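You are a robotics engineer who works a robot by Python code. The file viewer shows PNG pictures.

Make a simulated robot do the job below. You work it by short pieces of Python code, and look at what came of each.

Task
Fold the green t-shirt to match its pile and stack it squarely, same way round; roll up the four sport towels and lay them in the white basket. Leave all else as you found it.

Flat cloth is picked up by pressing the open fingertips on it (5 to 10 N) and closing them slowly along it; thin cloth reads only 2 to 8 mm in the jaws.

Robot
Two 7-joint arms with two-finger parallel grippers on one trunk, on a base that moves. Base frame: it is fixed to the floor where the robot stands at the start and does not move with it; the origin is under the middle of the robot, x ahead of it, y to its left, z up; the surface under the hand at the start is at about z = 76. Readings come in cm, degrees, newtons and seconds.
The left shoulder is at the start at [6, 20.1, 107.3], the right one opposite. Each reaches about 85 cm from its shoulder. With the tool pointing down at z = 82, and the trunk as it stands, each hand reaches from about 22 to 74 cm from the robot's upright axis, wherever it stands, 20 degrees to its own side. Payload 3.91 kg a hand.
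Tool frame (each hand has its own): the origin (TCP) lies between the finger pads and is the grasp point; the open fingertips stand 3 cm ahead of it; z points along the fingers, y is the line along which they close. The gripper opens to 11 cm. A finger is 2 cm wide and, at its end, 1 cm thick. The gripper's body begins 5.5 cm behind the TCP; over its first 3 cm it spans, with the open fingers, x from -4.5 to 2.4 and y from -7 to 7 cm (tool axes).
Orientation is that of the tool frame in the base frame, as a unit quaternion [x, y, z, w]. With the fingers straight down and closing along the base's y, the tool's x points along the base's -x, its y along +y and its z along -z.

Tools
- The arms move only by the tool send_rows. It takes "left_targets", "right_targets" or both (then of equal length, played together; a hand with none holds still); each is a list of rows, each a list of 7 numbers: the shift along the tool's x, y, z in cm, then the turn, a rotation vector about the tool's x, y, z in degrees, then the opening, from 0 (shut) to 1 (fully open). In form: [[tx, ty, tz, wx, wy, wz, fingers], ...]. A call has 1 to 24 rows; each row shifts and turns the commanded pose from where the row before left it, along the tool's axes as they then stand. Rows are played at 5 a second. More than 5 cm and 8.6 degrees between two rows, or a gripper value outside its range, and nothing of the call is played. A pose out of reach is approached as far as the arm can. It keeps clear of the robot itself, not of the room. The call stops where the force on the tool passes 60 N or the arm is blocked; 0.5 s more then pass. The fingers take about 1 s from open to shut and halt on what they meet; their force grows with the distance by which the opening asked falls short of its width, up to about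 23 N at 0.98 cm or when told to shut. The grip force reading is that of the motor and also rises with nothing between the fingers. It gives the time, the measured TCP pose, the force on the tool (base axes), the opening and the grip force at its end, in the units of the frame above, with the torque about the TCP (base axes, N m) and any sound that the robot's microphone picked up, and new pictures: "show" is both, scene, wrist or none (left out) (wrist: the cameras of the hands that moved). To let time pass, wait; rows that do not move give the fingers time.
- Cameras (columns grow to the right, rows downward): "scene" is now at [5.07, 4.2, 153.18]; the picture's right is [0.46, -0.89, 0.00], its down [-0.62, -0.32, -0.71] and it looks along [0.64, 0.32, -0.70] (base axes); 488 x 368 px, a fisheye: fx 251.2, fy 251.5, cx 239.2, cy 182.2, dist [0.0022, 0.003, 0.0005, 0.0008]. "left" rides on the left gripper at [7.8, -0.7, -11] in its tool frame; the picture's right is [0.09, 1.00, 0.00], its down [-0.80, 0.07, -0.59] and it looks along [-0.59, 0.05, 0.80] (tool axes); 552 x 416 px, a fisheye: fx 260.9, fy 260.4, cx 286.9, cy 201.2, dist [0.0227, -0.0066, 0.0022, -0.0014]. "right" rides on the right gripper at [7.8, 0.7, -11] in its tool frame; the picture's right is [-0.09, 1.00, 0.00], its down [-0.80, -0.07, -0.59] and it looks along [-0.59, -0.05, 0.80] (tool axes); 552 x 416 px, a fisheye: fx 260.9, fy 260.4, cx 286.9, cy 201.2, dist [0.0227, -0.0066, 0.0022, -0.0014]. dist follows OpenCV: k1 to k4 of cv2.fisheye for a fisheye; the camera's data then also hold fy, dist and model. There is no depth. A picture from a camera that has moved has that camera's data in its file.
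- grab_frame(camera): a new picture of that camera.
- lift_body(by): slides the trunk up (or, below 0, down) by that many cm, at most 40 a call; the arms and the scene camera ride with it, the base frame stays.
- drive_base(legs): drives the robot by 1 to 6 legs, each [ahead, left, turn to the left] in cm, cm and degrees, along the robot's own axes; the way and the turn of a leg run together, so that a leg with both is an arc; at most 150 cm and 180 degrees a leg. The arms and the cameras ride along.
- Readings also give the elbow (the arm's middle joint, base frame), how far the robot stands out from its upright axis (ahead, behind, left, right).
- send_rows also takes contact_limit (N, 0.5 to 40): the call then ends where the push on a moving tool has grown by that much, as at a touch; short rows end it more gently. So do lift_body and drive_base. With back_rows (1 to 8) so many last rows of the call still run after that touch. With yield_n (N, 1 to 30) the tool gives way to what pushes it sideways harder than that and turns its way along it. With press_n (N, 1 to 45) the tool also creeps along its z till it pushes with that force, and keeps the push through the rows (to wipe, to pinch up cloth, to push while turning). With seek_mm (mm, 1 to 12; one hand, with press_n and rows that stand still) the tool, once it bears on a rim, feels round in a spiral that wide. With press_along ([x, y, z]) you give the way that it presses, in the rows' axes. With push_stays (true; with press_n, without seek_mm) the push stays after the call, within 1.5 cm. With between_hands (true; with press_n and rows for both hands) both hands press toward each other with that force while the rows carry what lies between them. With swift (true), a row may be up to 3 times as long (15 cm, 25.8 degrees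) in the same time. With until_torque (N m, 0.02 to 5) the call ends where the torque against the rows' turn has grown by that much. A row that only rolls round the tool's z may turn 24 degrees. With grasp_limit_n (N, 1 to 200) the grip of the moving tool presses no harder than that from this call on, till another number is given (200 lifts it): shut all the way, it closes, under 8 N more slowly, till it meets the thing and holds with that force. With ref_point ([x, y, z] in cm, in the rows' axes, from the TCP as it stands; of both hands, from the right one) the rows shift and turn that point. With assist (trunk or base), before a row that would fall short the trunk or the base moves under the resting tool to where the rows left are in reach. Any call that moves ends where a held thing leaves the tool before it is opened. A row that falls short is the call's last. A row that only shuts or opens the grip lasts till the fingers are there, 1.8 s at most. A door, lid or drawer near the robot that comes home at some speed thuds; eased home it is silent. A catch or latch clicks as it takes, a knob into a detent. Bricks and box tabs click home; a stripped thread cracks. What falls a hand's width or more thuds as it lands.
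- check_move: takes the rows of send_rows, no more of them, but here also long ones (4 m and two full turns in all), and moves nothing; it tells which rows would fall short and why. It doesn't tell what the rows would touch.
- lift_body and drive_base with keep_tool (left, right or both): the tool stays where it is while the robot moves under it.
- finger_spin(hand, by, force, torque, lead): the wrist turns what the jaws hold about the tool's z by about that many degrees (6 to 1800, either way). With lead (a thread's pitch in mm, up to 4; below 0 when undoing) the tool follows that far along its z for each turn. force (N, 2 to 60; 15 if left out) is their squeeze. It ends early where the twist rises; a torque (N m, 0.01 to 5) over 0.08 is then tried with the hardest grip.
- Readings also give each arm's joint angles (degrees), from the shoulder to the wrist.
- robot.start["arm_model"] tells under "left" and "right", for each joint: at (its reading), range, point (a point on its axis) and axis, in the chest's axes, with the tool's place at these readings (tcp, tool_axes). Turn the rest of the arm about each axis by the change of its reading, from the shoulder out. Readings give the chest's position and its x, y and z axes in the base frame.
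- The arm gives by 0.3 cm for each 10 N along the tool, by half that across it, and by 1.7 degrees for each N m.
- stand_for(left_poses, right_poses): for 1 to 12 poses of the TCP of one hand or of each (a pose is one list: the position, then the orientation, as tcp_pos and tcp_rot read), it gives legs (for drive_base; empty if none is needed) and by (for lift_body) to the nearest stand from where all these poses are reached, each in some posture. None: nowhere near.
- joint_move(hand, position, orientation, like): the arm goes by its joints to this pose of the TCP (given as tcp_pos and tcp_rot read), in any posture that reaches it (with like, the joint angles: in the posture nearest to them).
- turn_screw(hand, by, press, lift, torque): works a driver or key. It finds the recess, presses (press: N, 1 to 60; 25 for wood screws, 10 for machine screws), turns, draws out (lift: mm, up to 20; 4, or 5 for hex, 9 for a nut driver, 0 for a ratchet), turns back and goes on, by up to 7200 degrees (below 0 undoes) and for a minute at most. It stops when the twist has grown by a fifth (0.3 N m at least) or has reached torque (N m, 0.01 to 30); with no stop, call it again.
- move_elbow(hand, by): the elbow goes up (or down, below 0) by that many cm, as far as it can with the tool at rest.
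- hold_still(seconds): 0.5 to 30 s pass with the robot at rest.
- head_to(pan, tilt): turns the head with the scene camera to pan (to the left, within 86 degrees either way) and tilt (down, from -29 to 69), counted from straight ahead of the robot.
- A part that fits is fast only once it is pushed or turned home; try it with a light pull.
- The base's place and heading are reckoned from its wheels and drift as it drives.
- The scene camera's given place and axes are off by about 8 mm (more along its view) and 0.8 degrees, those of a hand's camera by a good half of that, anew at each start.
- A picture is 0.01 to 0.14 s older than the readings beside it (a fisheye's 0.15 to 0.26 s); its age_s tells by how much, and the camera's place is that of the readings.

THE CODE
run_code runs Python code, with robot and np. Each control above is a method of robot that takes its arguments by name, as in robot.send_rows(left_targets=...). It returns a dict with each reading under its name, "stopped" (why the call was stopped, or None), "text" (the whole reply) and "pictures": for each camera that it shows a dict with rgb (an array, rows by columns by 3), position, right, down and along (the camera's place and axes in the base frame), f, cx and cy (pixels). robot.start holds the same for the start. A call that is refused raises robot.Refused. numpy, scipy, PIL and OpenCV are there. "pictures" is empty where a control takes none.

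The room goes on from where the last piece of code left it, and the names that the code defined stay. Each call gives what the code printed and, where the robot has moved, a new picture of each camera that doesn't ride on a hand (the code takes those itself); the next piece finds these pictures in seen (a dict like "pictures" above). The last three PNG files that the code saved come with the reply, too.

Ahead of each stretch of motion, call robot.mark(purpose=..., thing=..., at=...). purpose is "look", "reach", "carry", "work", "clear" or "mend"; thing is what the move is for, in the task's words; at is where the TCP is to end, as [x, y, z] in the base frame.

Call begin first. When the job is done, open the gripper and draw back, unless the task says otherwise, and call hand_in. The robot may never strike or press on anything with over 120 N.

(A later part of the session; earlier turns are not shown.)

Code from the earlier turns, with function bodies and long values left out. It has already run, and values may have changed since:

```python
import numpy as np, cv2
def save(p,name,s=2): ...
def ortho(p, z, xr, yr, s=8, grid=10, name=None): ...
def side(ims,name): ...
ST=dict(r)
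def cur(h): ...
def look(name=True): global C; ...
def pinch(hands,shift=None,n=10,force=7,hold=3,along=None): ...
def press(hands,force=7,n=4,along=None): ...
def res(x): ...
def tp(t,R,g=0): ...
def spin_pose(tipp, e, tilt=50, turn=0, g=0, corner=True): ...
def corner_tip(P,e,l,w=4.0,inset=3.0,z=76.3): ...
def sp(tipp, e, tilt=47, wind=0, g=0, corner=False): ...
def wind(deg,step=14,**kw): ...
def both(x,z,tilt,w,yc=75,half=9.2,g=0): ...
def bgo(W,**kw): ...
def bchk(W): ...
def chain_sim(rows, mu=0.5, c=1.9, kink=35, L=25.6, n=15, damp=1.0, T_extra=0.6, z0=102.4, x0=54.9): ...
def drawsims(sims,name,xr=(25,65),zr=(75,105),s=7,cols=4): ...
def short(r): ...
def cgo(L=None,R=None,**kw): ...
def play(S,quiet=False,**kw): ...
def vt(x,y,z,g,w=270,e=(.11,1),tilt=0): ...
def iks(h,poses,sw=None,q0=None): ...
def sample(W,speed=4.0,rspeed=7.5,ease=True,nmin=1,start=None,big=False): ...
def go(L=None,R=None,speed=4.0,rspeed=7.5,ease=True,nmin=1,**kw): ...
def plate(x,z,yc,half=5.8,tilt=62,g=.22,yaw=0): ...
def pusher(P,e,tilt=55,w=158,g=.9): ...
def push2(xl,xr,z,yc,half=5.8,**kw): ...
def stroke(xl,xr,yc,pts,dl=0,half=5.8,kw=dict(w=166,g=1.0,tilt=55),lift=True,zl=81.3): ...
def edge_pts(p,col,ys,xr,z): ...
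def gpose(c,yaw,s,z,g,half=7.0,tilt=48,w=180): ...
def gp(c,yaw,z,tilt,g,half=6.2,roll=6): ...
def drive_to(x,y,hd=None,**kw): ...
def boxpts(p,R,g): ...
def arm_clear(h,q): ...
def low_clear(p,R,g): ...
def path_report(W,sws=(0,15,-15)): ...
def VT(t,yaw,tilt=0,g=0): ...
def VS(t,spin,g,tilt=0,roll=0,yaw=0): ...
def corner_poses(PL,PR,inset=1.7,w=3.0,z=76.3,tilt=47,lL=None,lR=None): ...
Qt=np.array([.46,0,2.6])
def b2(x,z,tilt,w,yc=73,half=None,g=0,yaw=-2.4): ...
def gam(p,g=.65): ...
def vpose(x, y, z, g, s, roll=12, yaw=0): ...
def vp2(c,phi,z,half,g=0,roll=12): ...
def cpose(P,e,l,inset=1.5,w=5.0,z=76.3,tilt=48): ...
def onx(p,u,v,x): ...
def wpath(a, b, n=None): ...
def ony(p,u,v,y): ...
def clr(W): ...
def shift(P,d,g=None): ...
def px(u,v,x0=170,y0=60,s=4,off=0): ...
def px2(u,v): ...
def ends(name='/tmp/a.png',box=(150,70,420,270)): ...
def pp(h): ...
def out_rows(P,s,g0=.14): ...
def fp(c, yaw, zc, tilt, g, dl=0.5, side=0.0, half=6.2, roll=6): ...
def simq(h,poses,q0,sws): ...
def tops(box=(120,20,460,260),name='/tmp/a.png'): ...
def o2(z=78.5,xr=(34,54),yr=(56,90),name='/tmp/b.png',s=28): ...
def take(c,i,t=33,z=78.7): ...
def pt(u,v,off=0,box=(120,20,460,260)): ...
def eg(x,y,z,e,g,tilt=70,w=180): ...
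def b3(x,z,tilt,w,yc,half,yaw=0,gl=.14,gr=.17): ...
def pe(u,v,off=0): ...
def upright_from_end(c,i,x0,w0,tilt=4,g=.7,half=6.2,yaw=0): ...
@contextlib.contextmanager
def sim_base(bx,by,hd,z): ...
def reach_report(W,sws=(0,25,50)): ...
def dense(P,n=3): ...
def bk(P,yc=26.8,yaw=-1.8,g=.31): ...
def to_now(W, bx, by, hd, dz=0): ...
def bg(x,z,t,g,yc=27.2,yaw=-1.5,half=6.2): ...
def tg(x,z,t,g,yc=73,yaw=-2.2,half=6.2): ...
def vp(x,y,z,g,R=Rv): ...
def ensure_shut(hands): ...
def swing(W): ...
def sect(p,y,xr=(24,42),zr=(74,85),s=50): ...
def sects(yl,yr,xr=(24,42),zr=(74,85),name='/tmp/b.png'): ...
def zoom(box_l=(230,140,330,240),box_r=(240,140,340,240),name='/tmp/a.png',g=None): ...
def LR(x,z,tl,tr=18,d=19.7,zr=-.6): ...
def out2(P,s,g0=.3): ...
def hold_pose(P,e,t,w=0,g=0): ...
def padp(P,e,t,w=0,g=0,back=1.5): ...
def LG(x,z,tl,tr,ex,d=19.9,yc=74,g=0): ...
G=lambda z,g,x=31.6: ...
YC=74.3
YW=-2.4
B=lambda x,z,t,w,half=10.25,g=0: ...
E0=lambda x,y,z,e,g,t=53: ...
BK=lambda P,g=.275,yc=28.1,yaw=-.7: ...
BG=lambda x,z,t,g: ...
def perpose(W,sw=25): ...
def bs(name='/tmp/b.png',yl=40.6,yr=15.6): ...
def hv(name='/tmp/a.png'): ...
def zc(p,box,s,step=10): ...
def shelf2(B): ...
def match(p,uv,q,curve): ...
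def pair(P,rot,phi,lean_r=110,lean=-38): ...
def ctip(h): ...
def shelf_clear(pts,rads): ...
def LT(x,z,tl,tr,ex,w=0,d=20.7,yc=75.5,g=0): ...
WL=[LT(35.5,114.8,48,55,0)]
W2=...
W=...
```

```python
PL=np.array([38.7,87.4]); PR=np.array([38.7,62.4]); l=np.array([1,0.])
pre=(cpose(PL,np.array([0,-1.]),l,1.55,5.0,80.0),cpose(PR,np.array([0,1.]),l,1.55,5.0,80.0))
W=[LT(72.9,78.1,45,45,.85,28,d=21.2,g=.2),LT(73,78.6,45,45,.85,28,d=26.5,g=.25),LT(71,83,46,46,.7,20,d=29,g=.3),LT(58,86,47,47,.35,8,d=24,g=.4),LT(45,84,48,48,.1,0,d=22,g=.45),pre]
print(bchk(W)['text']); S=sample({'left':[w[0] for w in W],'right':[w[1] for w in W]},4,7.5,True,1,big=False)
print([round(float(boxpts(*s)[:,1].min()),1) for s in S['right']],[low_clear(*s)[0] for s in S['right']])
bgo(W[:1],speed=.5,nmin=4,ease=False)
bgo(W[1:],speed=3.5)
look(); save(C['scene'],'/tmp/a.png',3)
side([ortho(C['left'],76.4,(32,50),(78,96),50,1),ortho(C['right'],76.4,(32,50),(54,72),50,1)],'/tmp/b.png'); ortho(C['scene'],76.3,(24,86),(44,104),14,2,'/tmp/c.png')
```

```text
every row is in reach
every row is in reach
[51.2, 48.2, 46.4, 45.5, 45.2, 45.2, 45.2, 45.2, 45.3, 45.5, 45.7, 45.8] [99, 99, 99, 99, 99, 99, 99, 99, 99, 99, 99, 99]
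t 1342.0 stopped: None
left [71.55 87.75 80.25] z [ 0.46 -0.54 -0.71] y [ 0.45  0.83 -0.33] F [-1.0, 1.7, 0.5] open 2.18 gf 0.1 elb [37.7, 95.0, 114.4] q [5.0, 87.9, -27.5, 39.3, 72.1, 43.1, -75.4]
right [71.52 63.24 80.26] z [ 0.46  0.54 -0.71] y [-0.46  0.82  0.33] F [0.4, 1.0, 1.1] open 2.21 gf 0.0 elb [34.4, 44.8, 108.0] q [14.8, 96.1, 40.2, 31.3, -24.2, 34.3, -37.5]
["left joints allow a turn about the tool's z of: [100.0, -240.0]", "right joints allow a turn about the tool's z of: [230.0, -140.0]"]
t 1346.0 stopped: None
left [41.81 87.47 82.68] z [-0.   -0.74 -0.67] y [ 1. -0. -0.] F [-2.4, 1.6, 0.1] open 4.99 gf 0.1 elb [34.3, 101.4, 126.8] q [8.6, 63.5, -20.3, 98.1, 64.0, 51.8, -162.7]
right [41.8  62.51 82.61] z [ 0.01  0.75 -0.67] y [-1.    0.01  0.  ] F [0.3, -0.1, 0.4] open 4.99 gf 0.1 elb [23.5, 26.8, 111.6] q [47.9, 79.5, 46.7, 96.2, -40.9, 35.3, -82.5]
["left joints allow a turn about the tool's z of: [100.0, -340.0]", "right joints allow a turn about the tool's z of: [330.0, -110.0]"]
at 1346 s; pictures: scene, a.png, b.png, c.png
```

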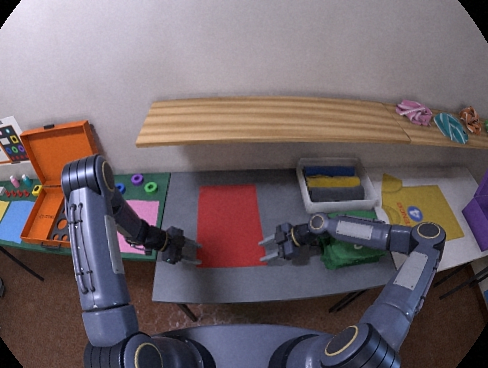

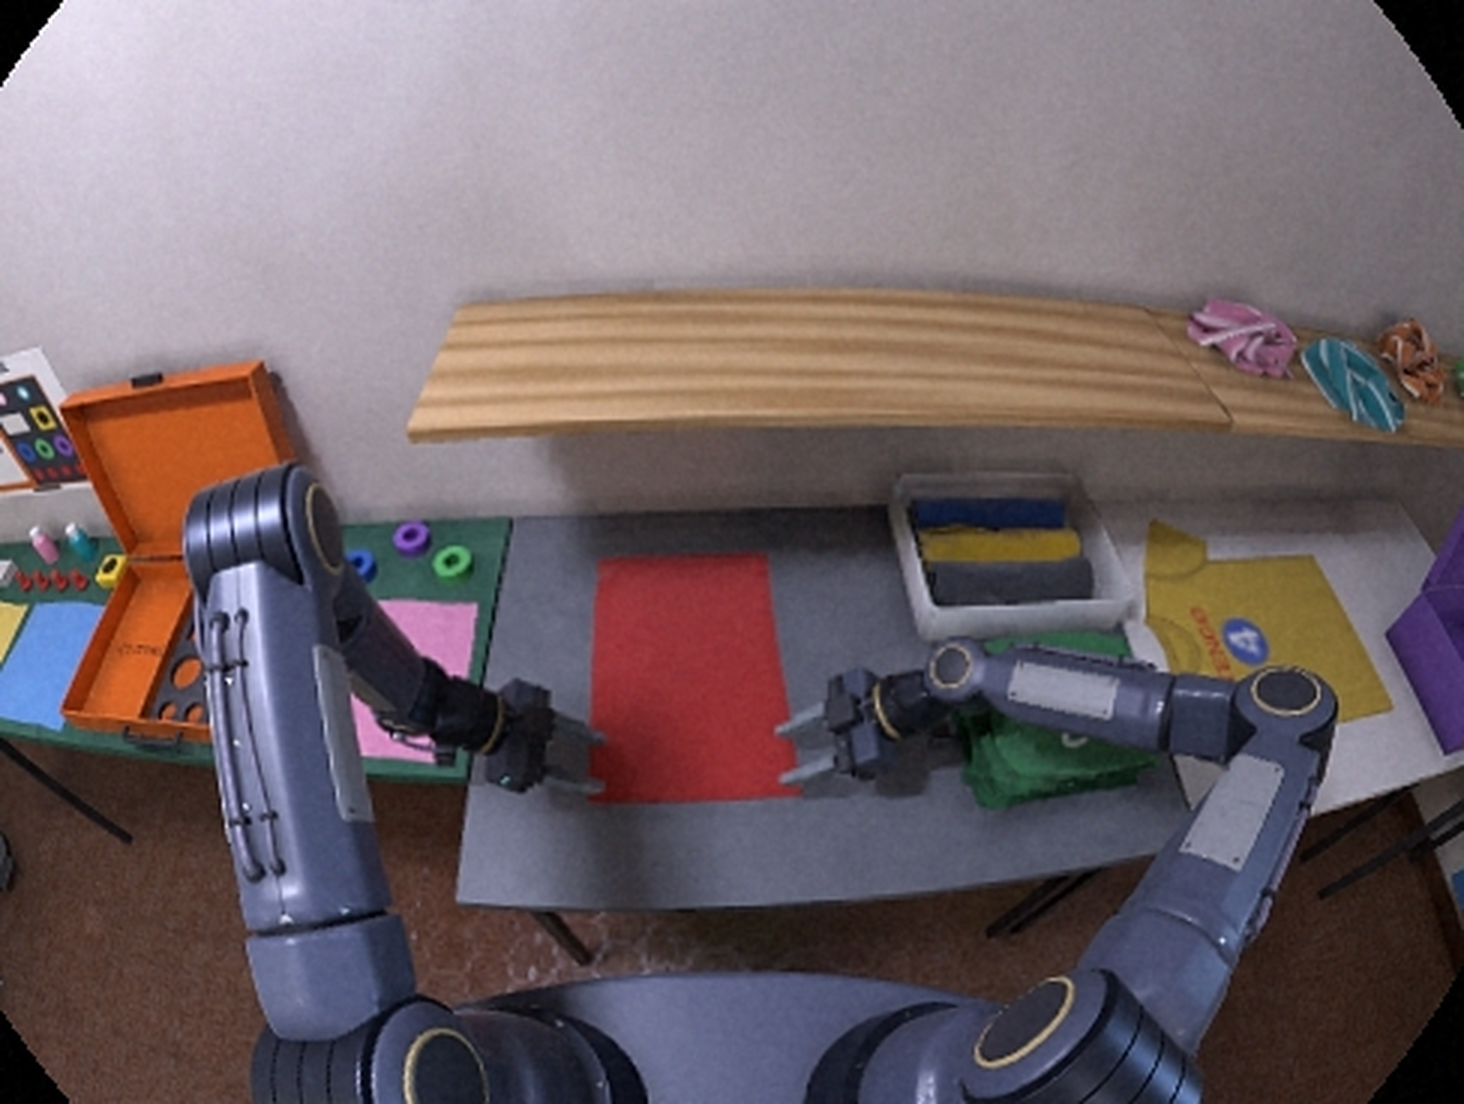

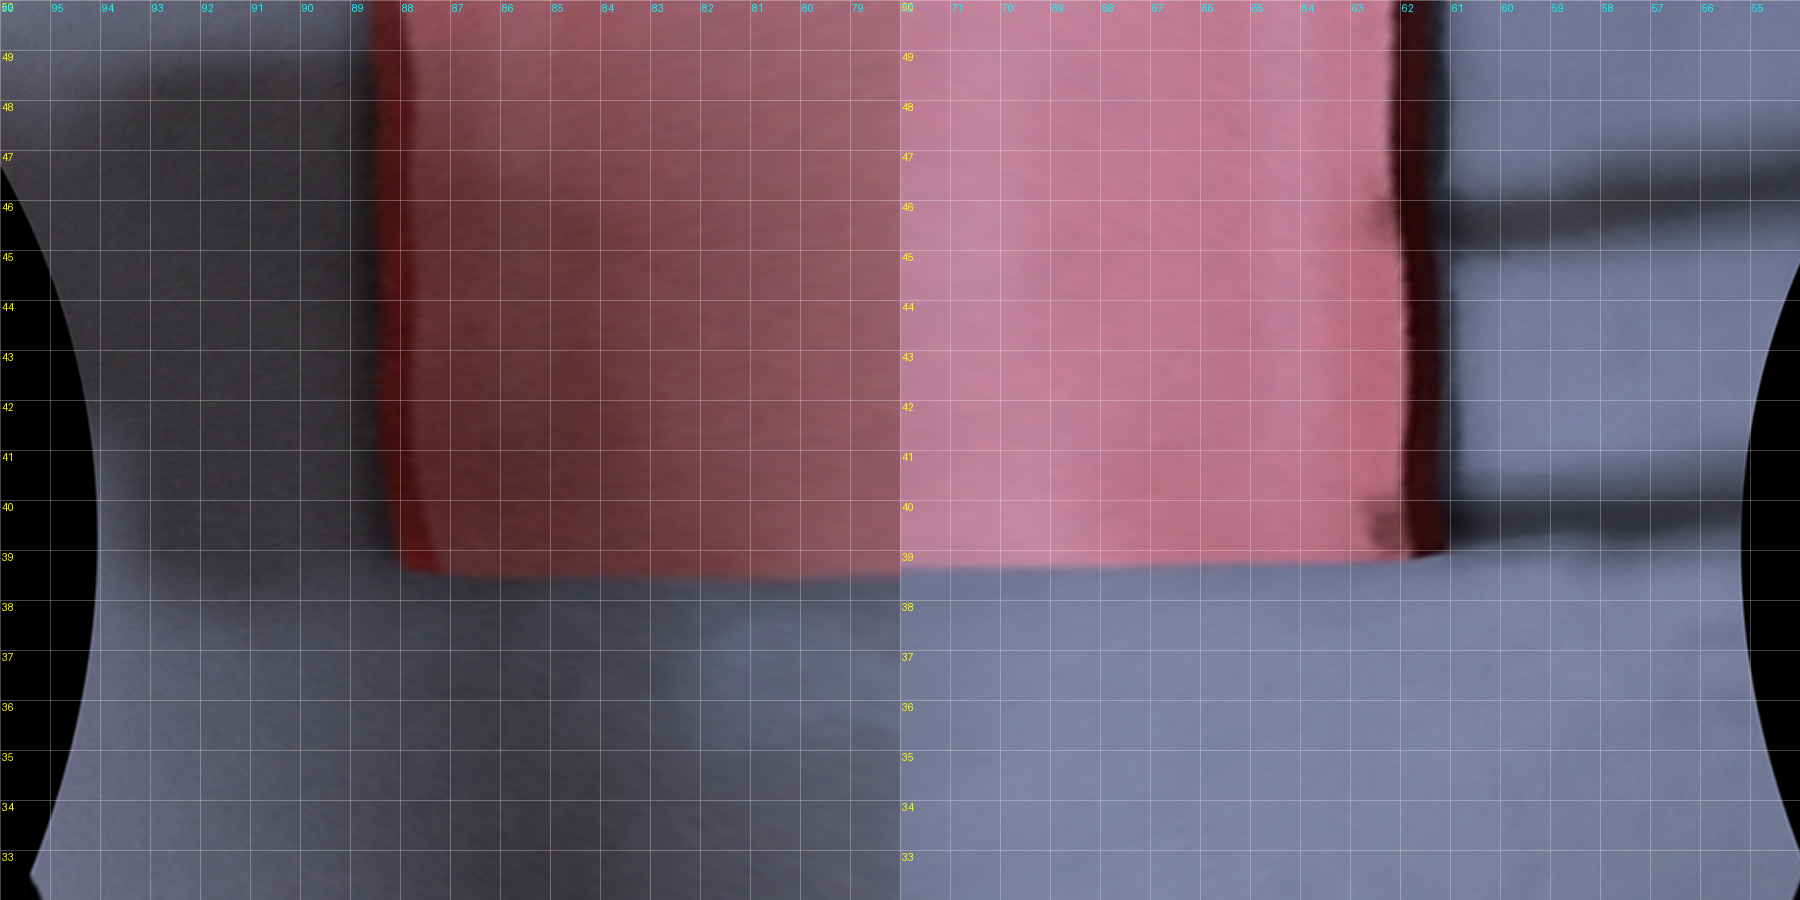

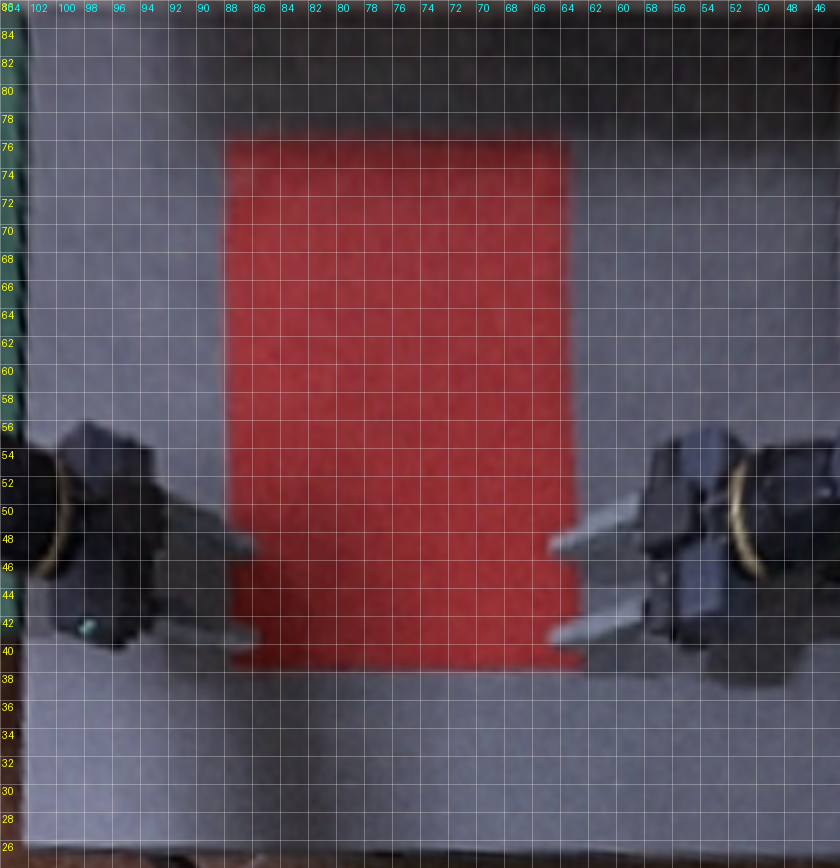

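```python
PL=np.array([38.55,87.6]); PR=np.array([38.8,61.9]); l=np.array([1,0.015]); eL=np.array([0.012,-1.]); eR=-eL
robot.mark(purpose='reach',thing='red sport towel',at=[41.7,87.6,79.2])
cgo([cpose(PL,eL,l,1.55,5.0,76.5)],[cpose(PR,eR,l,1.55,5.0,76.5)],speed=1.2)
press(['left','right'])
look(); ends('/tmp/b.png')
pinch(['left','right']); ensure_shut(['left','right'])
look(); ends('/tmp/a.png')
QL=cur('left')[0]+cur('left')[1].apply(Qt); QR=cur('right')[0]+cur('right')[1].apply(Qt); print(QL,QR,(QL+QR)/2,np.linalg.norm(QL-QR)/2)
```

```text
t 1347.3 stopped: None
left [41.64 87.6  79.15] z [ 0.02 -0.74 -0.67] y [1.   0.02 0.01] F [-2.5, 1.6, 0.7] open 4.99 gf 0.0 elb [35.1, 102.3, 123.6] q [12.1, 68.5, -18.3, 95.3, 65.9, 49.7, -166.1]
right [41.9  61.78 79.23] z [-0.01  0.74 -0.67] y [-1.   -0.01  0.  ] F [0.4, 0.1, 0.5] open 4.99 gf 0.0 elb [23.4, 27.1, 109.1] q [48.5, 83.7, 45.2, 91.7, -41.8, 36.6, -86.5]
["left joints allow a turn about the tool's z of: [100.0, -340.0]", "right joints allow a turn about the tool's z of: [330.0, -100.0]"]
t 1357.8 stopped: None
left [41.68 87.66 78.99] z [ 0.02 -0.75 -0.66] y [1.   0.02 0.  ] F [-2.9, 1.7, 7.1] open 0.77 gf 4.5 elb [35.2, 102.6, 123.3] q [12.7, 68.9, -17.9, 94.6, 65.5, 50.1, -166.0]
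right [41.96 61.88 78.95] z [-0.    0.75 -0.66] y [-1.   -0.01 -0.01] F [2.3, -0.2, 7.0] open 0.64 gf 4.1 elb [23.3, 27.2, 108.6] q [48.8, 84.4, 45.3, 91.3, -41.8, 36.4, -87.6]
["left joints allow a turn about the tool's z of: [100.0, -340.0]", "right joints allow a turn about the tool's z of: [330.0, -100.0]"]
reshut left 22.9 0.38
reshut right 22.4 0.38
[41.7  86.03 77.06] [41.99 63.48 76.93] [41.85 74.76 77.  ] 11.276091555834585
at 1361 s; pictures: scene, b.png, a.png
```

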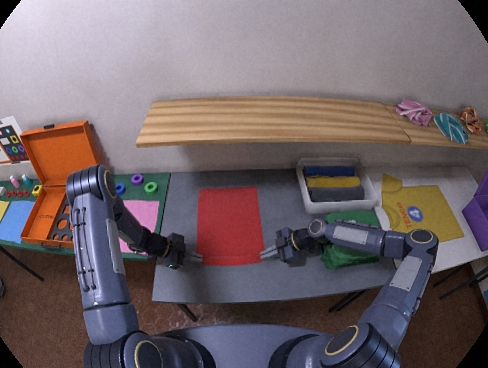

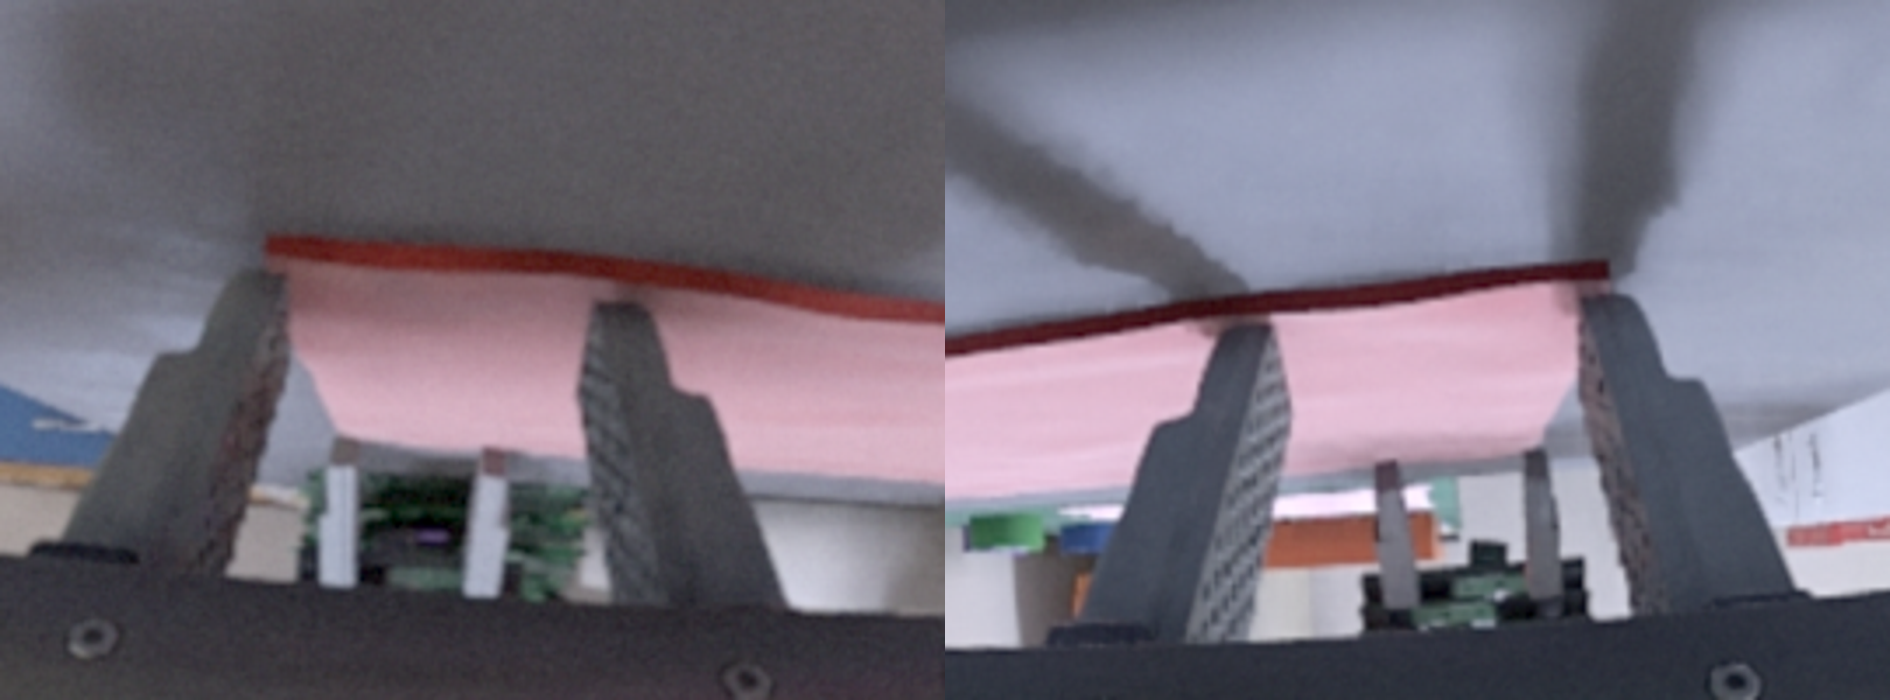

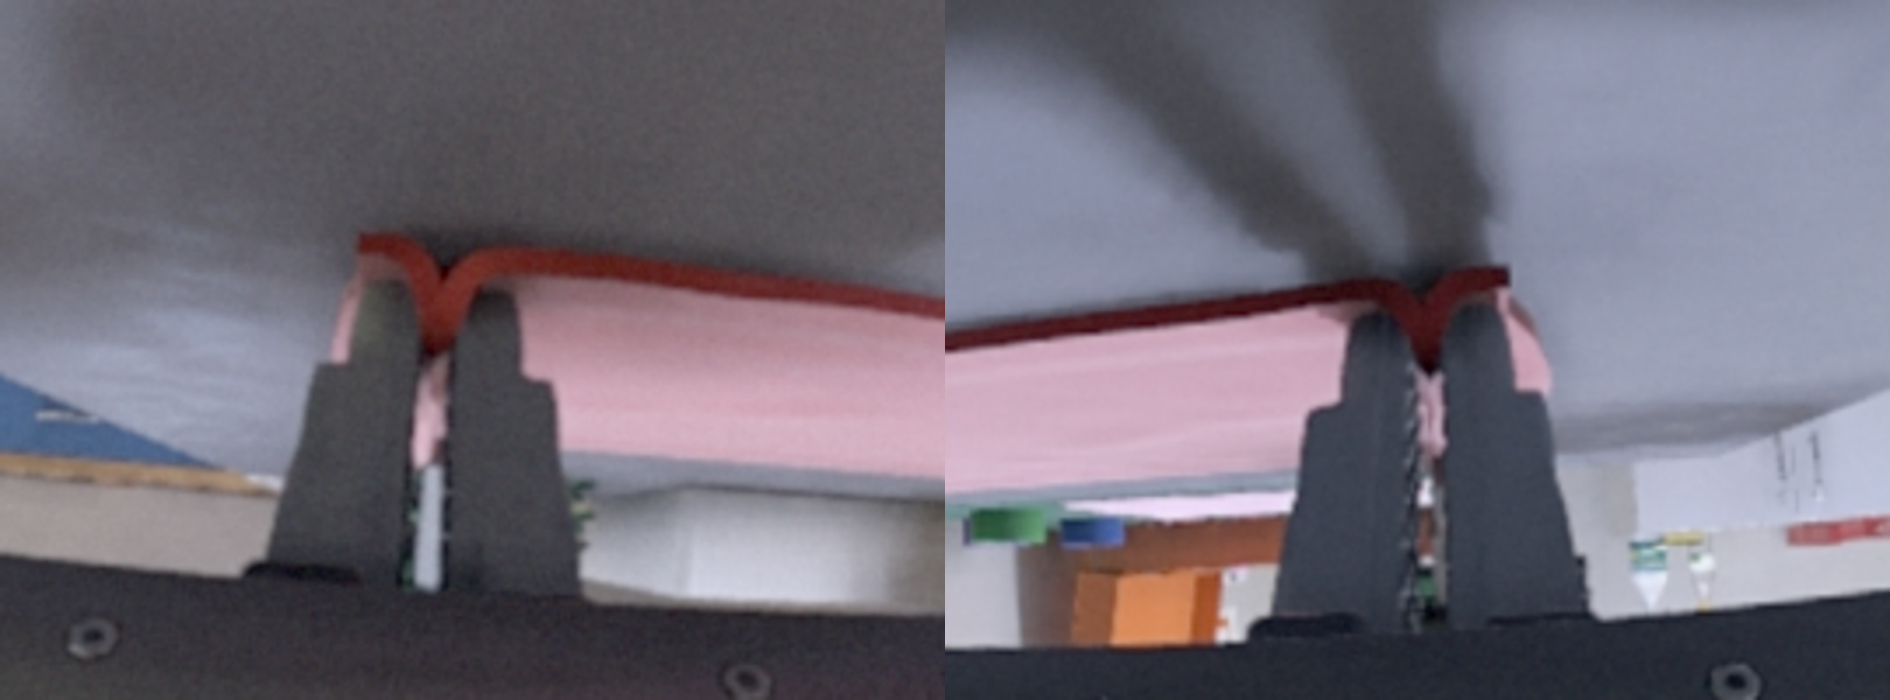

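```python
YC=74.6; YW=-1.0; HF=11.38
B=lambda x,z,t,w,half=None: b2(x,z,t,w,YC,HF if half is None else half,0,YW)
W1=[B(42,80,50,0),B(42.5,88,58,0),B(44,101,75,0),B(45,114,88,0)]
W2=[B(45,114,88,45),B(45,114,88,90),B(45,114,88,135),B(45,114,88,180),B(45,113,88,220),B(45,112,88,260),B(45.5,111,88,300)]
W3=[B(50,107.3,86,300),B(54.6,104.3,84,300)]
W4=[B(*a) for a in [(47.6,103,82,304),(42.5,97,80,311),(39.1,91.2,76,319),(36.2,86.2,70,327),(33.7,82.2,62,334),(32.1,79.5,56,340),(31.5,78.1,52,344)]]
print(bchk(W1+W2+W3+W4)['text']); clr(W2+W3+W4)
print([low_clear(*w[1])[0] for w in W1+W2+W3+W4])
```

```text
every row is in reach
every row is in reach
[105.5, 105.5] [6.2, 6.6]
[107.3, 107.3] [9.7, 10.1]
[105.8, 105.8] [6.4, 6.8]
[109.3, 109.3] [7.9, 8.3]
[105.0, 105.0] [8.0, 8.4]
[104.5, 104.5] [4.5, 5.0]
[104.2, 104.2] [4.9, 5.3]
[100.8, 100.8] [4.5, 4.9]
[98.2, 98.2] [0.8, 0.8]
[96.9, 96.9] [6.9, 7.3]
[90.7, 90.7] [14.0, 14.3]
[85.1, 85.1] [20.1, 20.4]
[81.0, 81.0] [24.6, 24.9]
[78.8, 78.8] [27.9, 28.1]
[77.6, 77.6] [30.1, 30.4]
[77.2, 77.2] [31.1, 31.3]
[99, 99, 99, 99, 99, 99, 99, 99, 99, 99, 99, 99, 99, 99, 99, 99, 99, 99, 99, 99]
at 1361 s; pictures: scene
```

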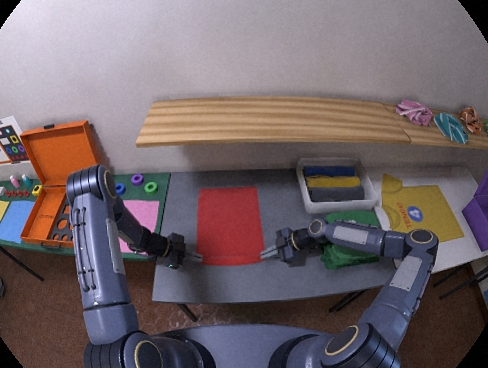

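```python
robot.mark(purpose='work',thing='red sport towel',at=[45.5,63,111])
bgo(W1,speed=3.5)
look(); ends('/tmp/b.png')
print(ST['left_grasp_force'],ST['right_grasp_force'])
assert ST['left_opening']>.25 and ST['right_opening']>.25
bgo(W2,rspeed=14)
look(); ends('/tmp/a.png'); save(C['scene'],'/tmp/c.png',3)
```

```text
t 1364.2 stopped: None
left [ 45.2   88.1  114.23] z [-0.02 -1.   -0.05] y [ 1.   -0.02 -0.  ] F [-4.1, 0.8, -0.5] open 0.38 gf 23.3 elb [24.3, 106.2, 138.2] q [13.7, 36.9, -10.5, 94.5, 64.3, 93.3, -137.6]
right [ 44.82  60.81 114.33] z [ 0.01  1.   -0.04] y [-1.    0.01  0.  ] F [-0.7, 1.6, -1.0] open 0.38 gf 23.0 elb [18.3, 23.3, 112.5] q [58.2, 76.1, 84.6, 95.1, -9.4, 56.4, -81.8]
["left joints allow a turn about the tool's z of: [40.0, -310.0]", "right joints allow a turn about the tool's z of: [300.0, -130.0]"]
23.3 23.0
t 1372.5 stopped: None
left [ 45.36  88.59 111.3 ] z [-0.03 -1.   -0.03] y [ 0.5  -0.04  0.87] F [-3.9, -0.2, 0.0] open 0.35 gf 22.4 elb [27.6, 102.1, 136.7] q [4.0, 43.6, -27.5, 93.5, 71.2, 102.1, 155.4]
right [ 44.8   60.72 111.24] z [ 0.02  1.   -0.03] y [-0.5  -0.01 -0.87] F [-0.6, 2.8, -0.9] open 0.38 gf 23.2 elb [22.2, 33.3, 133.1] q [28.4, 44.4, 19.6, 95.3, 54.2, 75.1, 165.9]
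["left joints allow a turn about the tool's z of: [340.0, -20.0]", "right joints allow a turn about the tool's z of: [10.0, -360.0]"]
at 1374 s; pictures: scene, b.png, a.png, c.png
```

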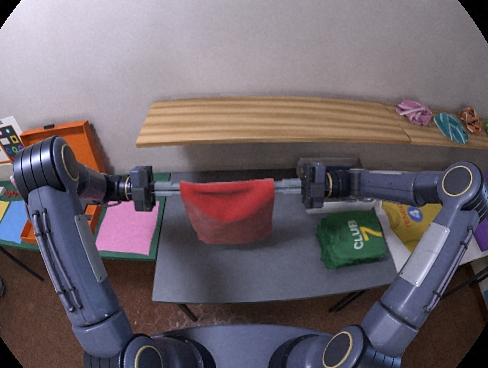

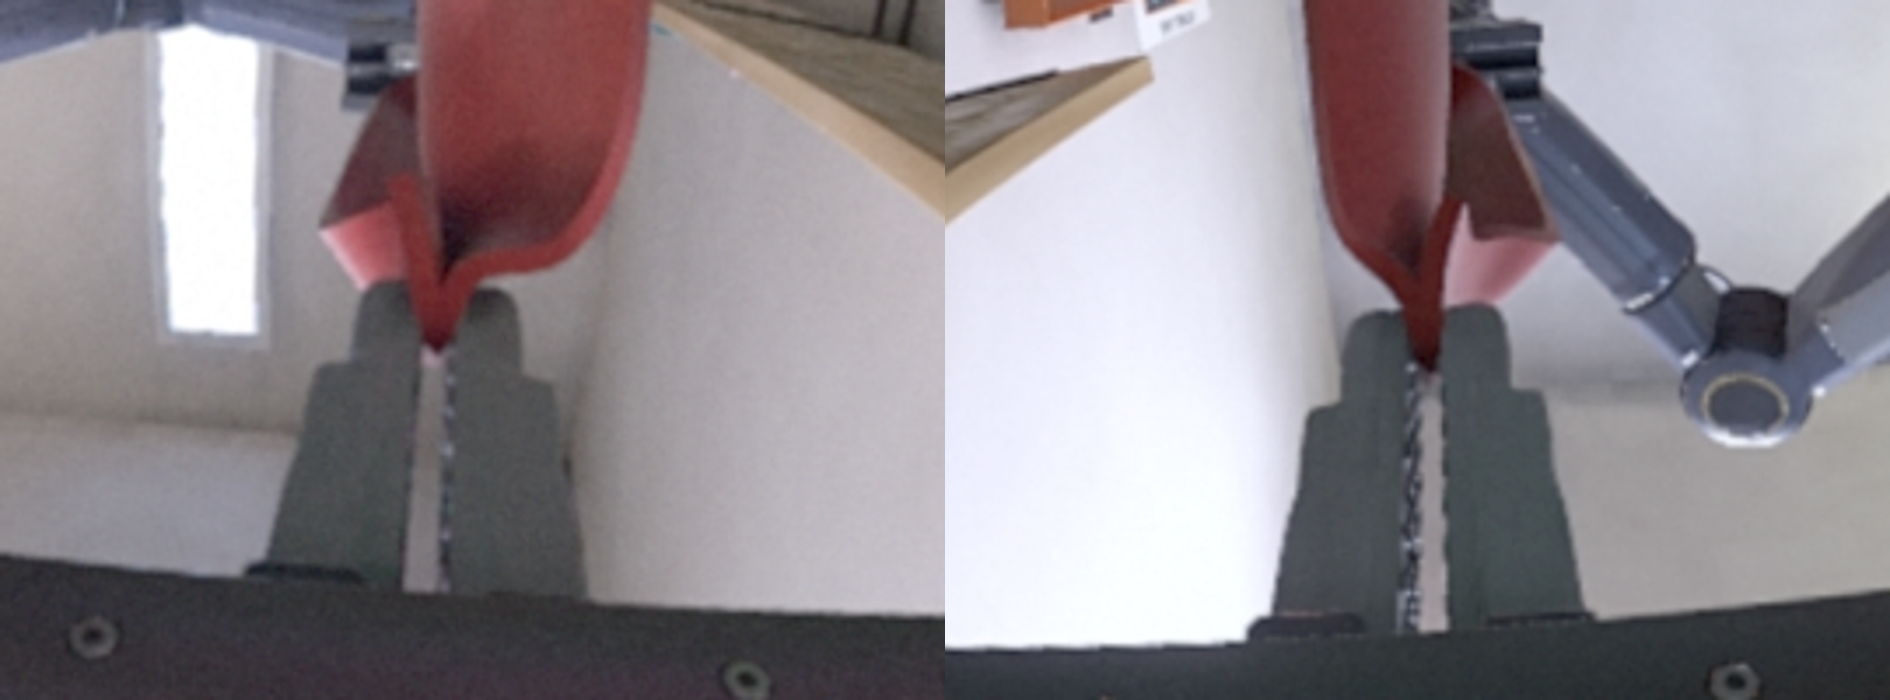

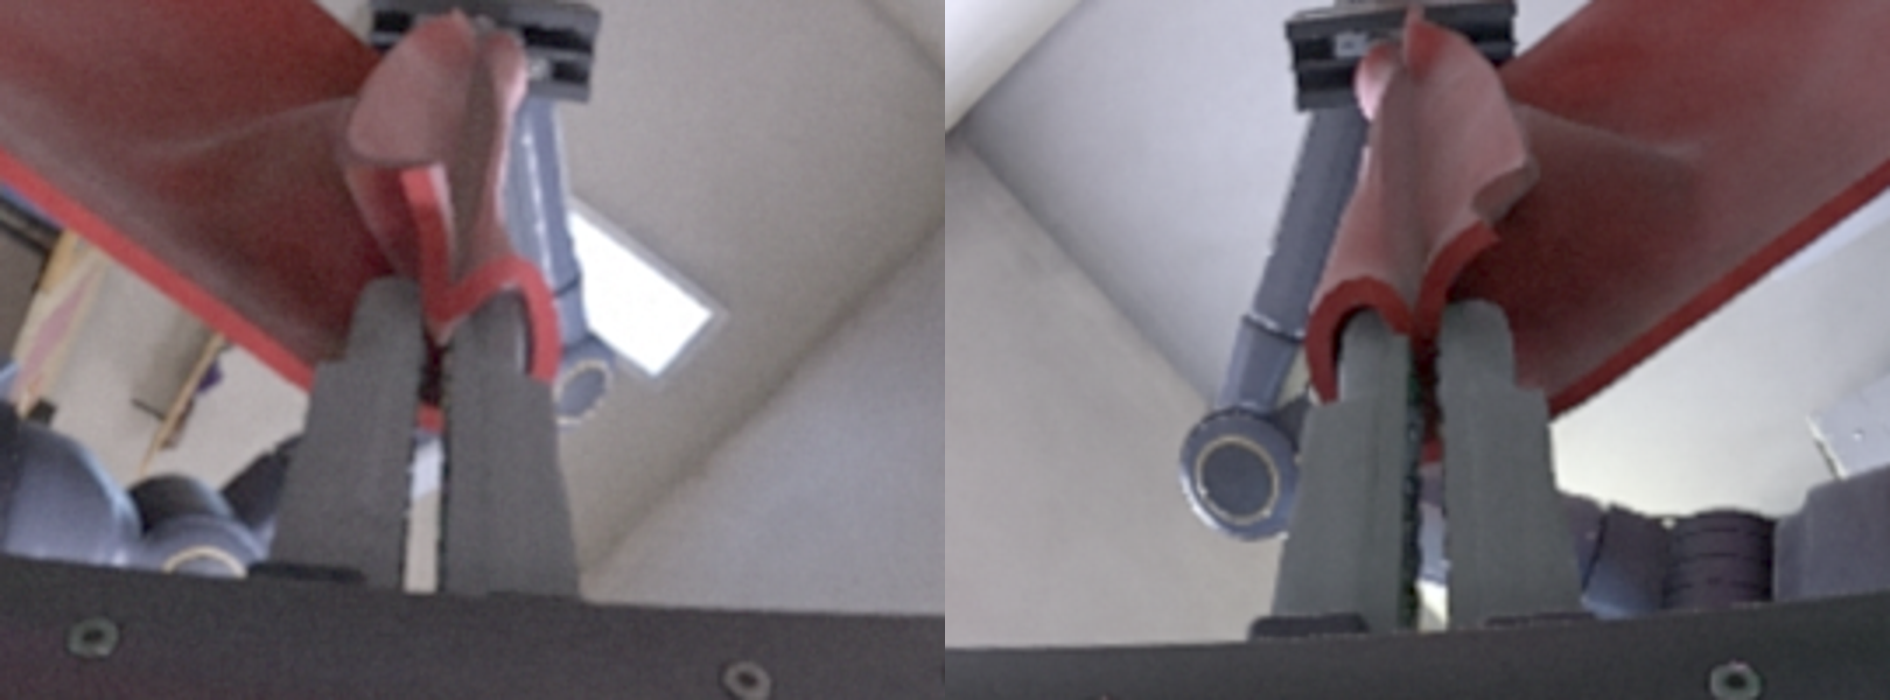

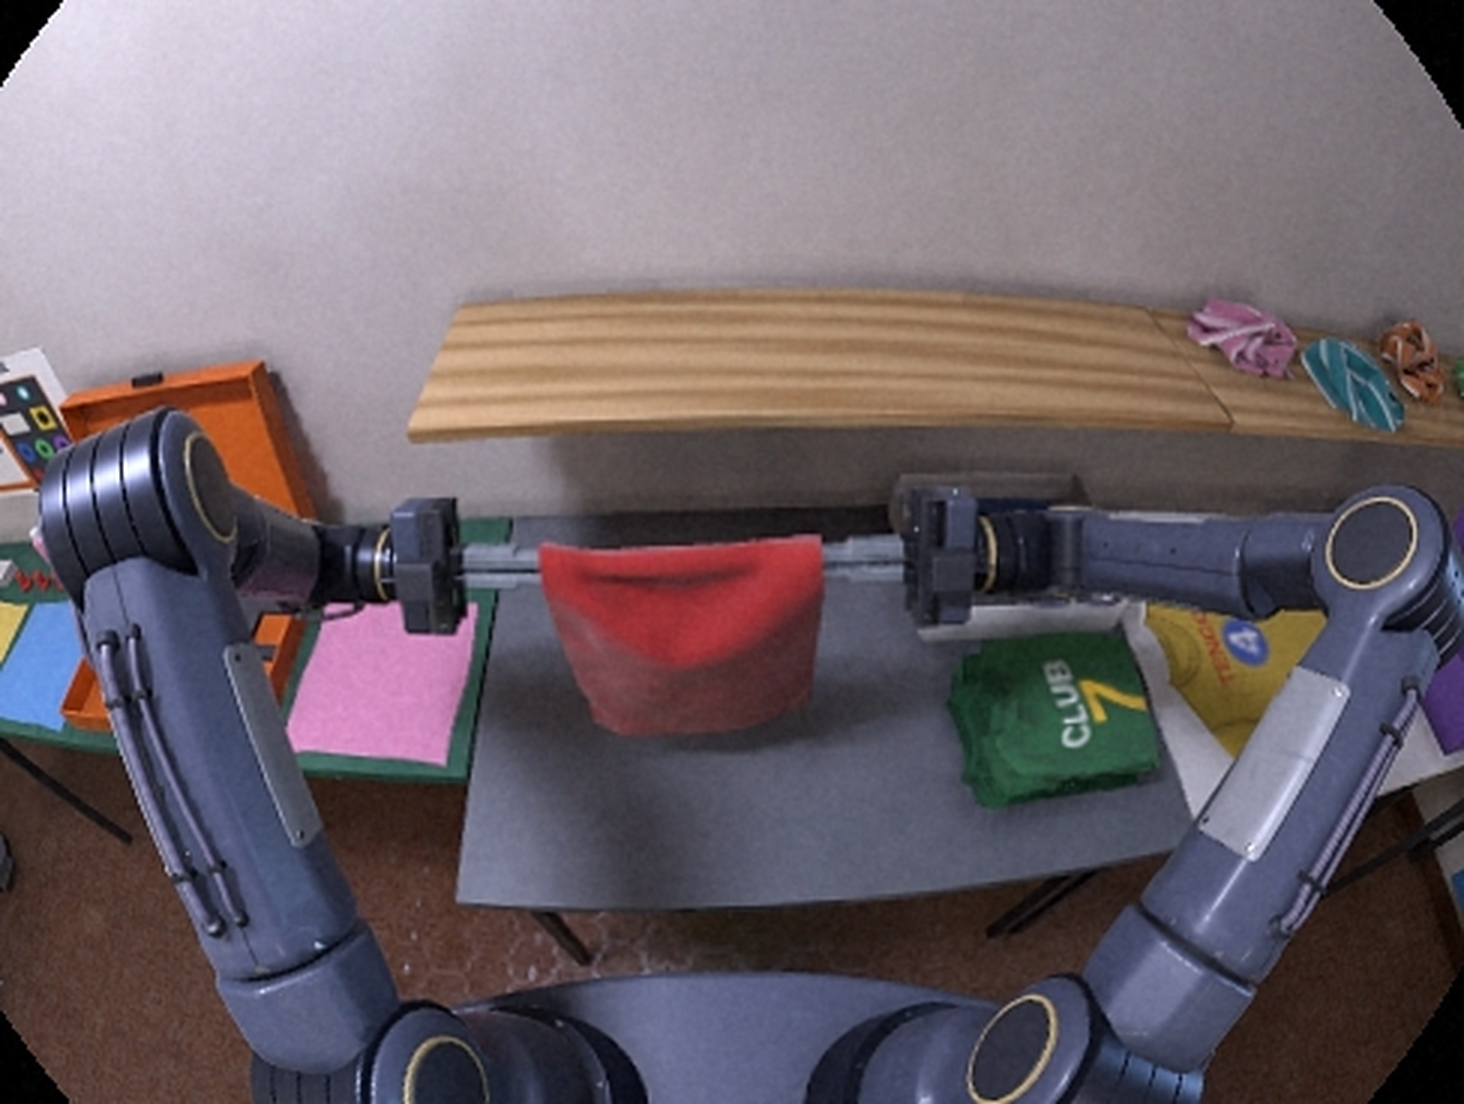

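```python
W3=[B(49.5,107.6,86,300),B(53.6,104.8,84,300)]; clr(W3)
robot.mark(purpose='work',thing='red sport towel',at=[53,61,105])
bgo(W3,speed=2)
look(); save(C['scene'],'/tmp/c.png',3); hv('/tmp/b.png')
side([sect(C['left'],87,(40,64),(72,110),24),sect(C['right'],62.3,(40,64),(72,110),24),ortho(C['scene'],76.3,(36,66),(56,92),20,2)],'/tmp/a.png')
```

```text
[101.1, 101.1] [5.0, 5.2]
[98.7, 98.7] [1.0, 1.4]
t 1375.8 stopped: None
left [ 53.39  88.6  105.25] z [-0.01 -0.99 -0.1 ] y [ 0.5  -0.09  0.86] F [-4.1, -0.4, 0.0] open 0.35 gf 22.4 elb [32.8, 101.6, 129.9] q [7.4, 58.0, -25.1, 73.3, 74.5, 99.6, 161.3]
right [ 52.92  60.74 105.3 ] z [ 0.01  0.99 -0.1 ] y [-0.5  -0.08 -0.86] F [-0.5, 2.8, -1.0] open 0.38 gf 22.7 elb [28.3, 35.3, 126.7] q [23.0, 59.2, 16.7, 73.4, 48.5, 76.5, 172.4]
["left joints allow a turn about the tool's z of: [360.0, -10.0]", "right joints allow a turn about the tool's z of: [0.0, -360.0]"]
at 1378 s; pictures: scene, c.png, b.png, a.png
```

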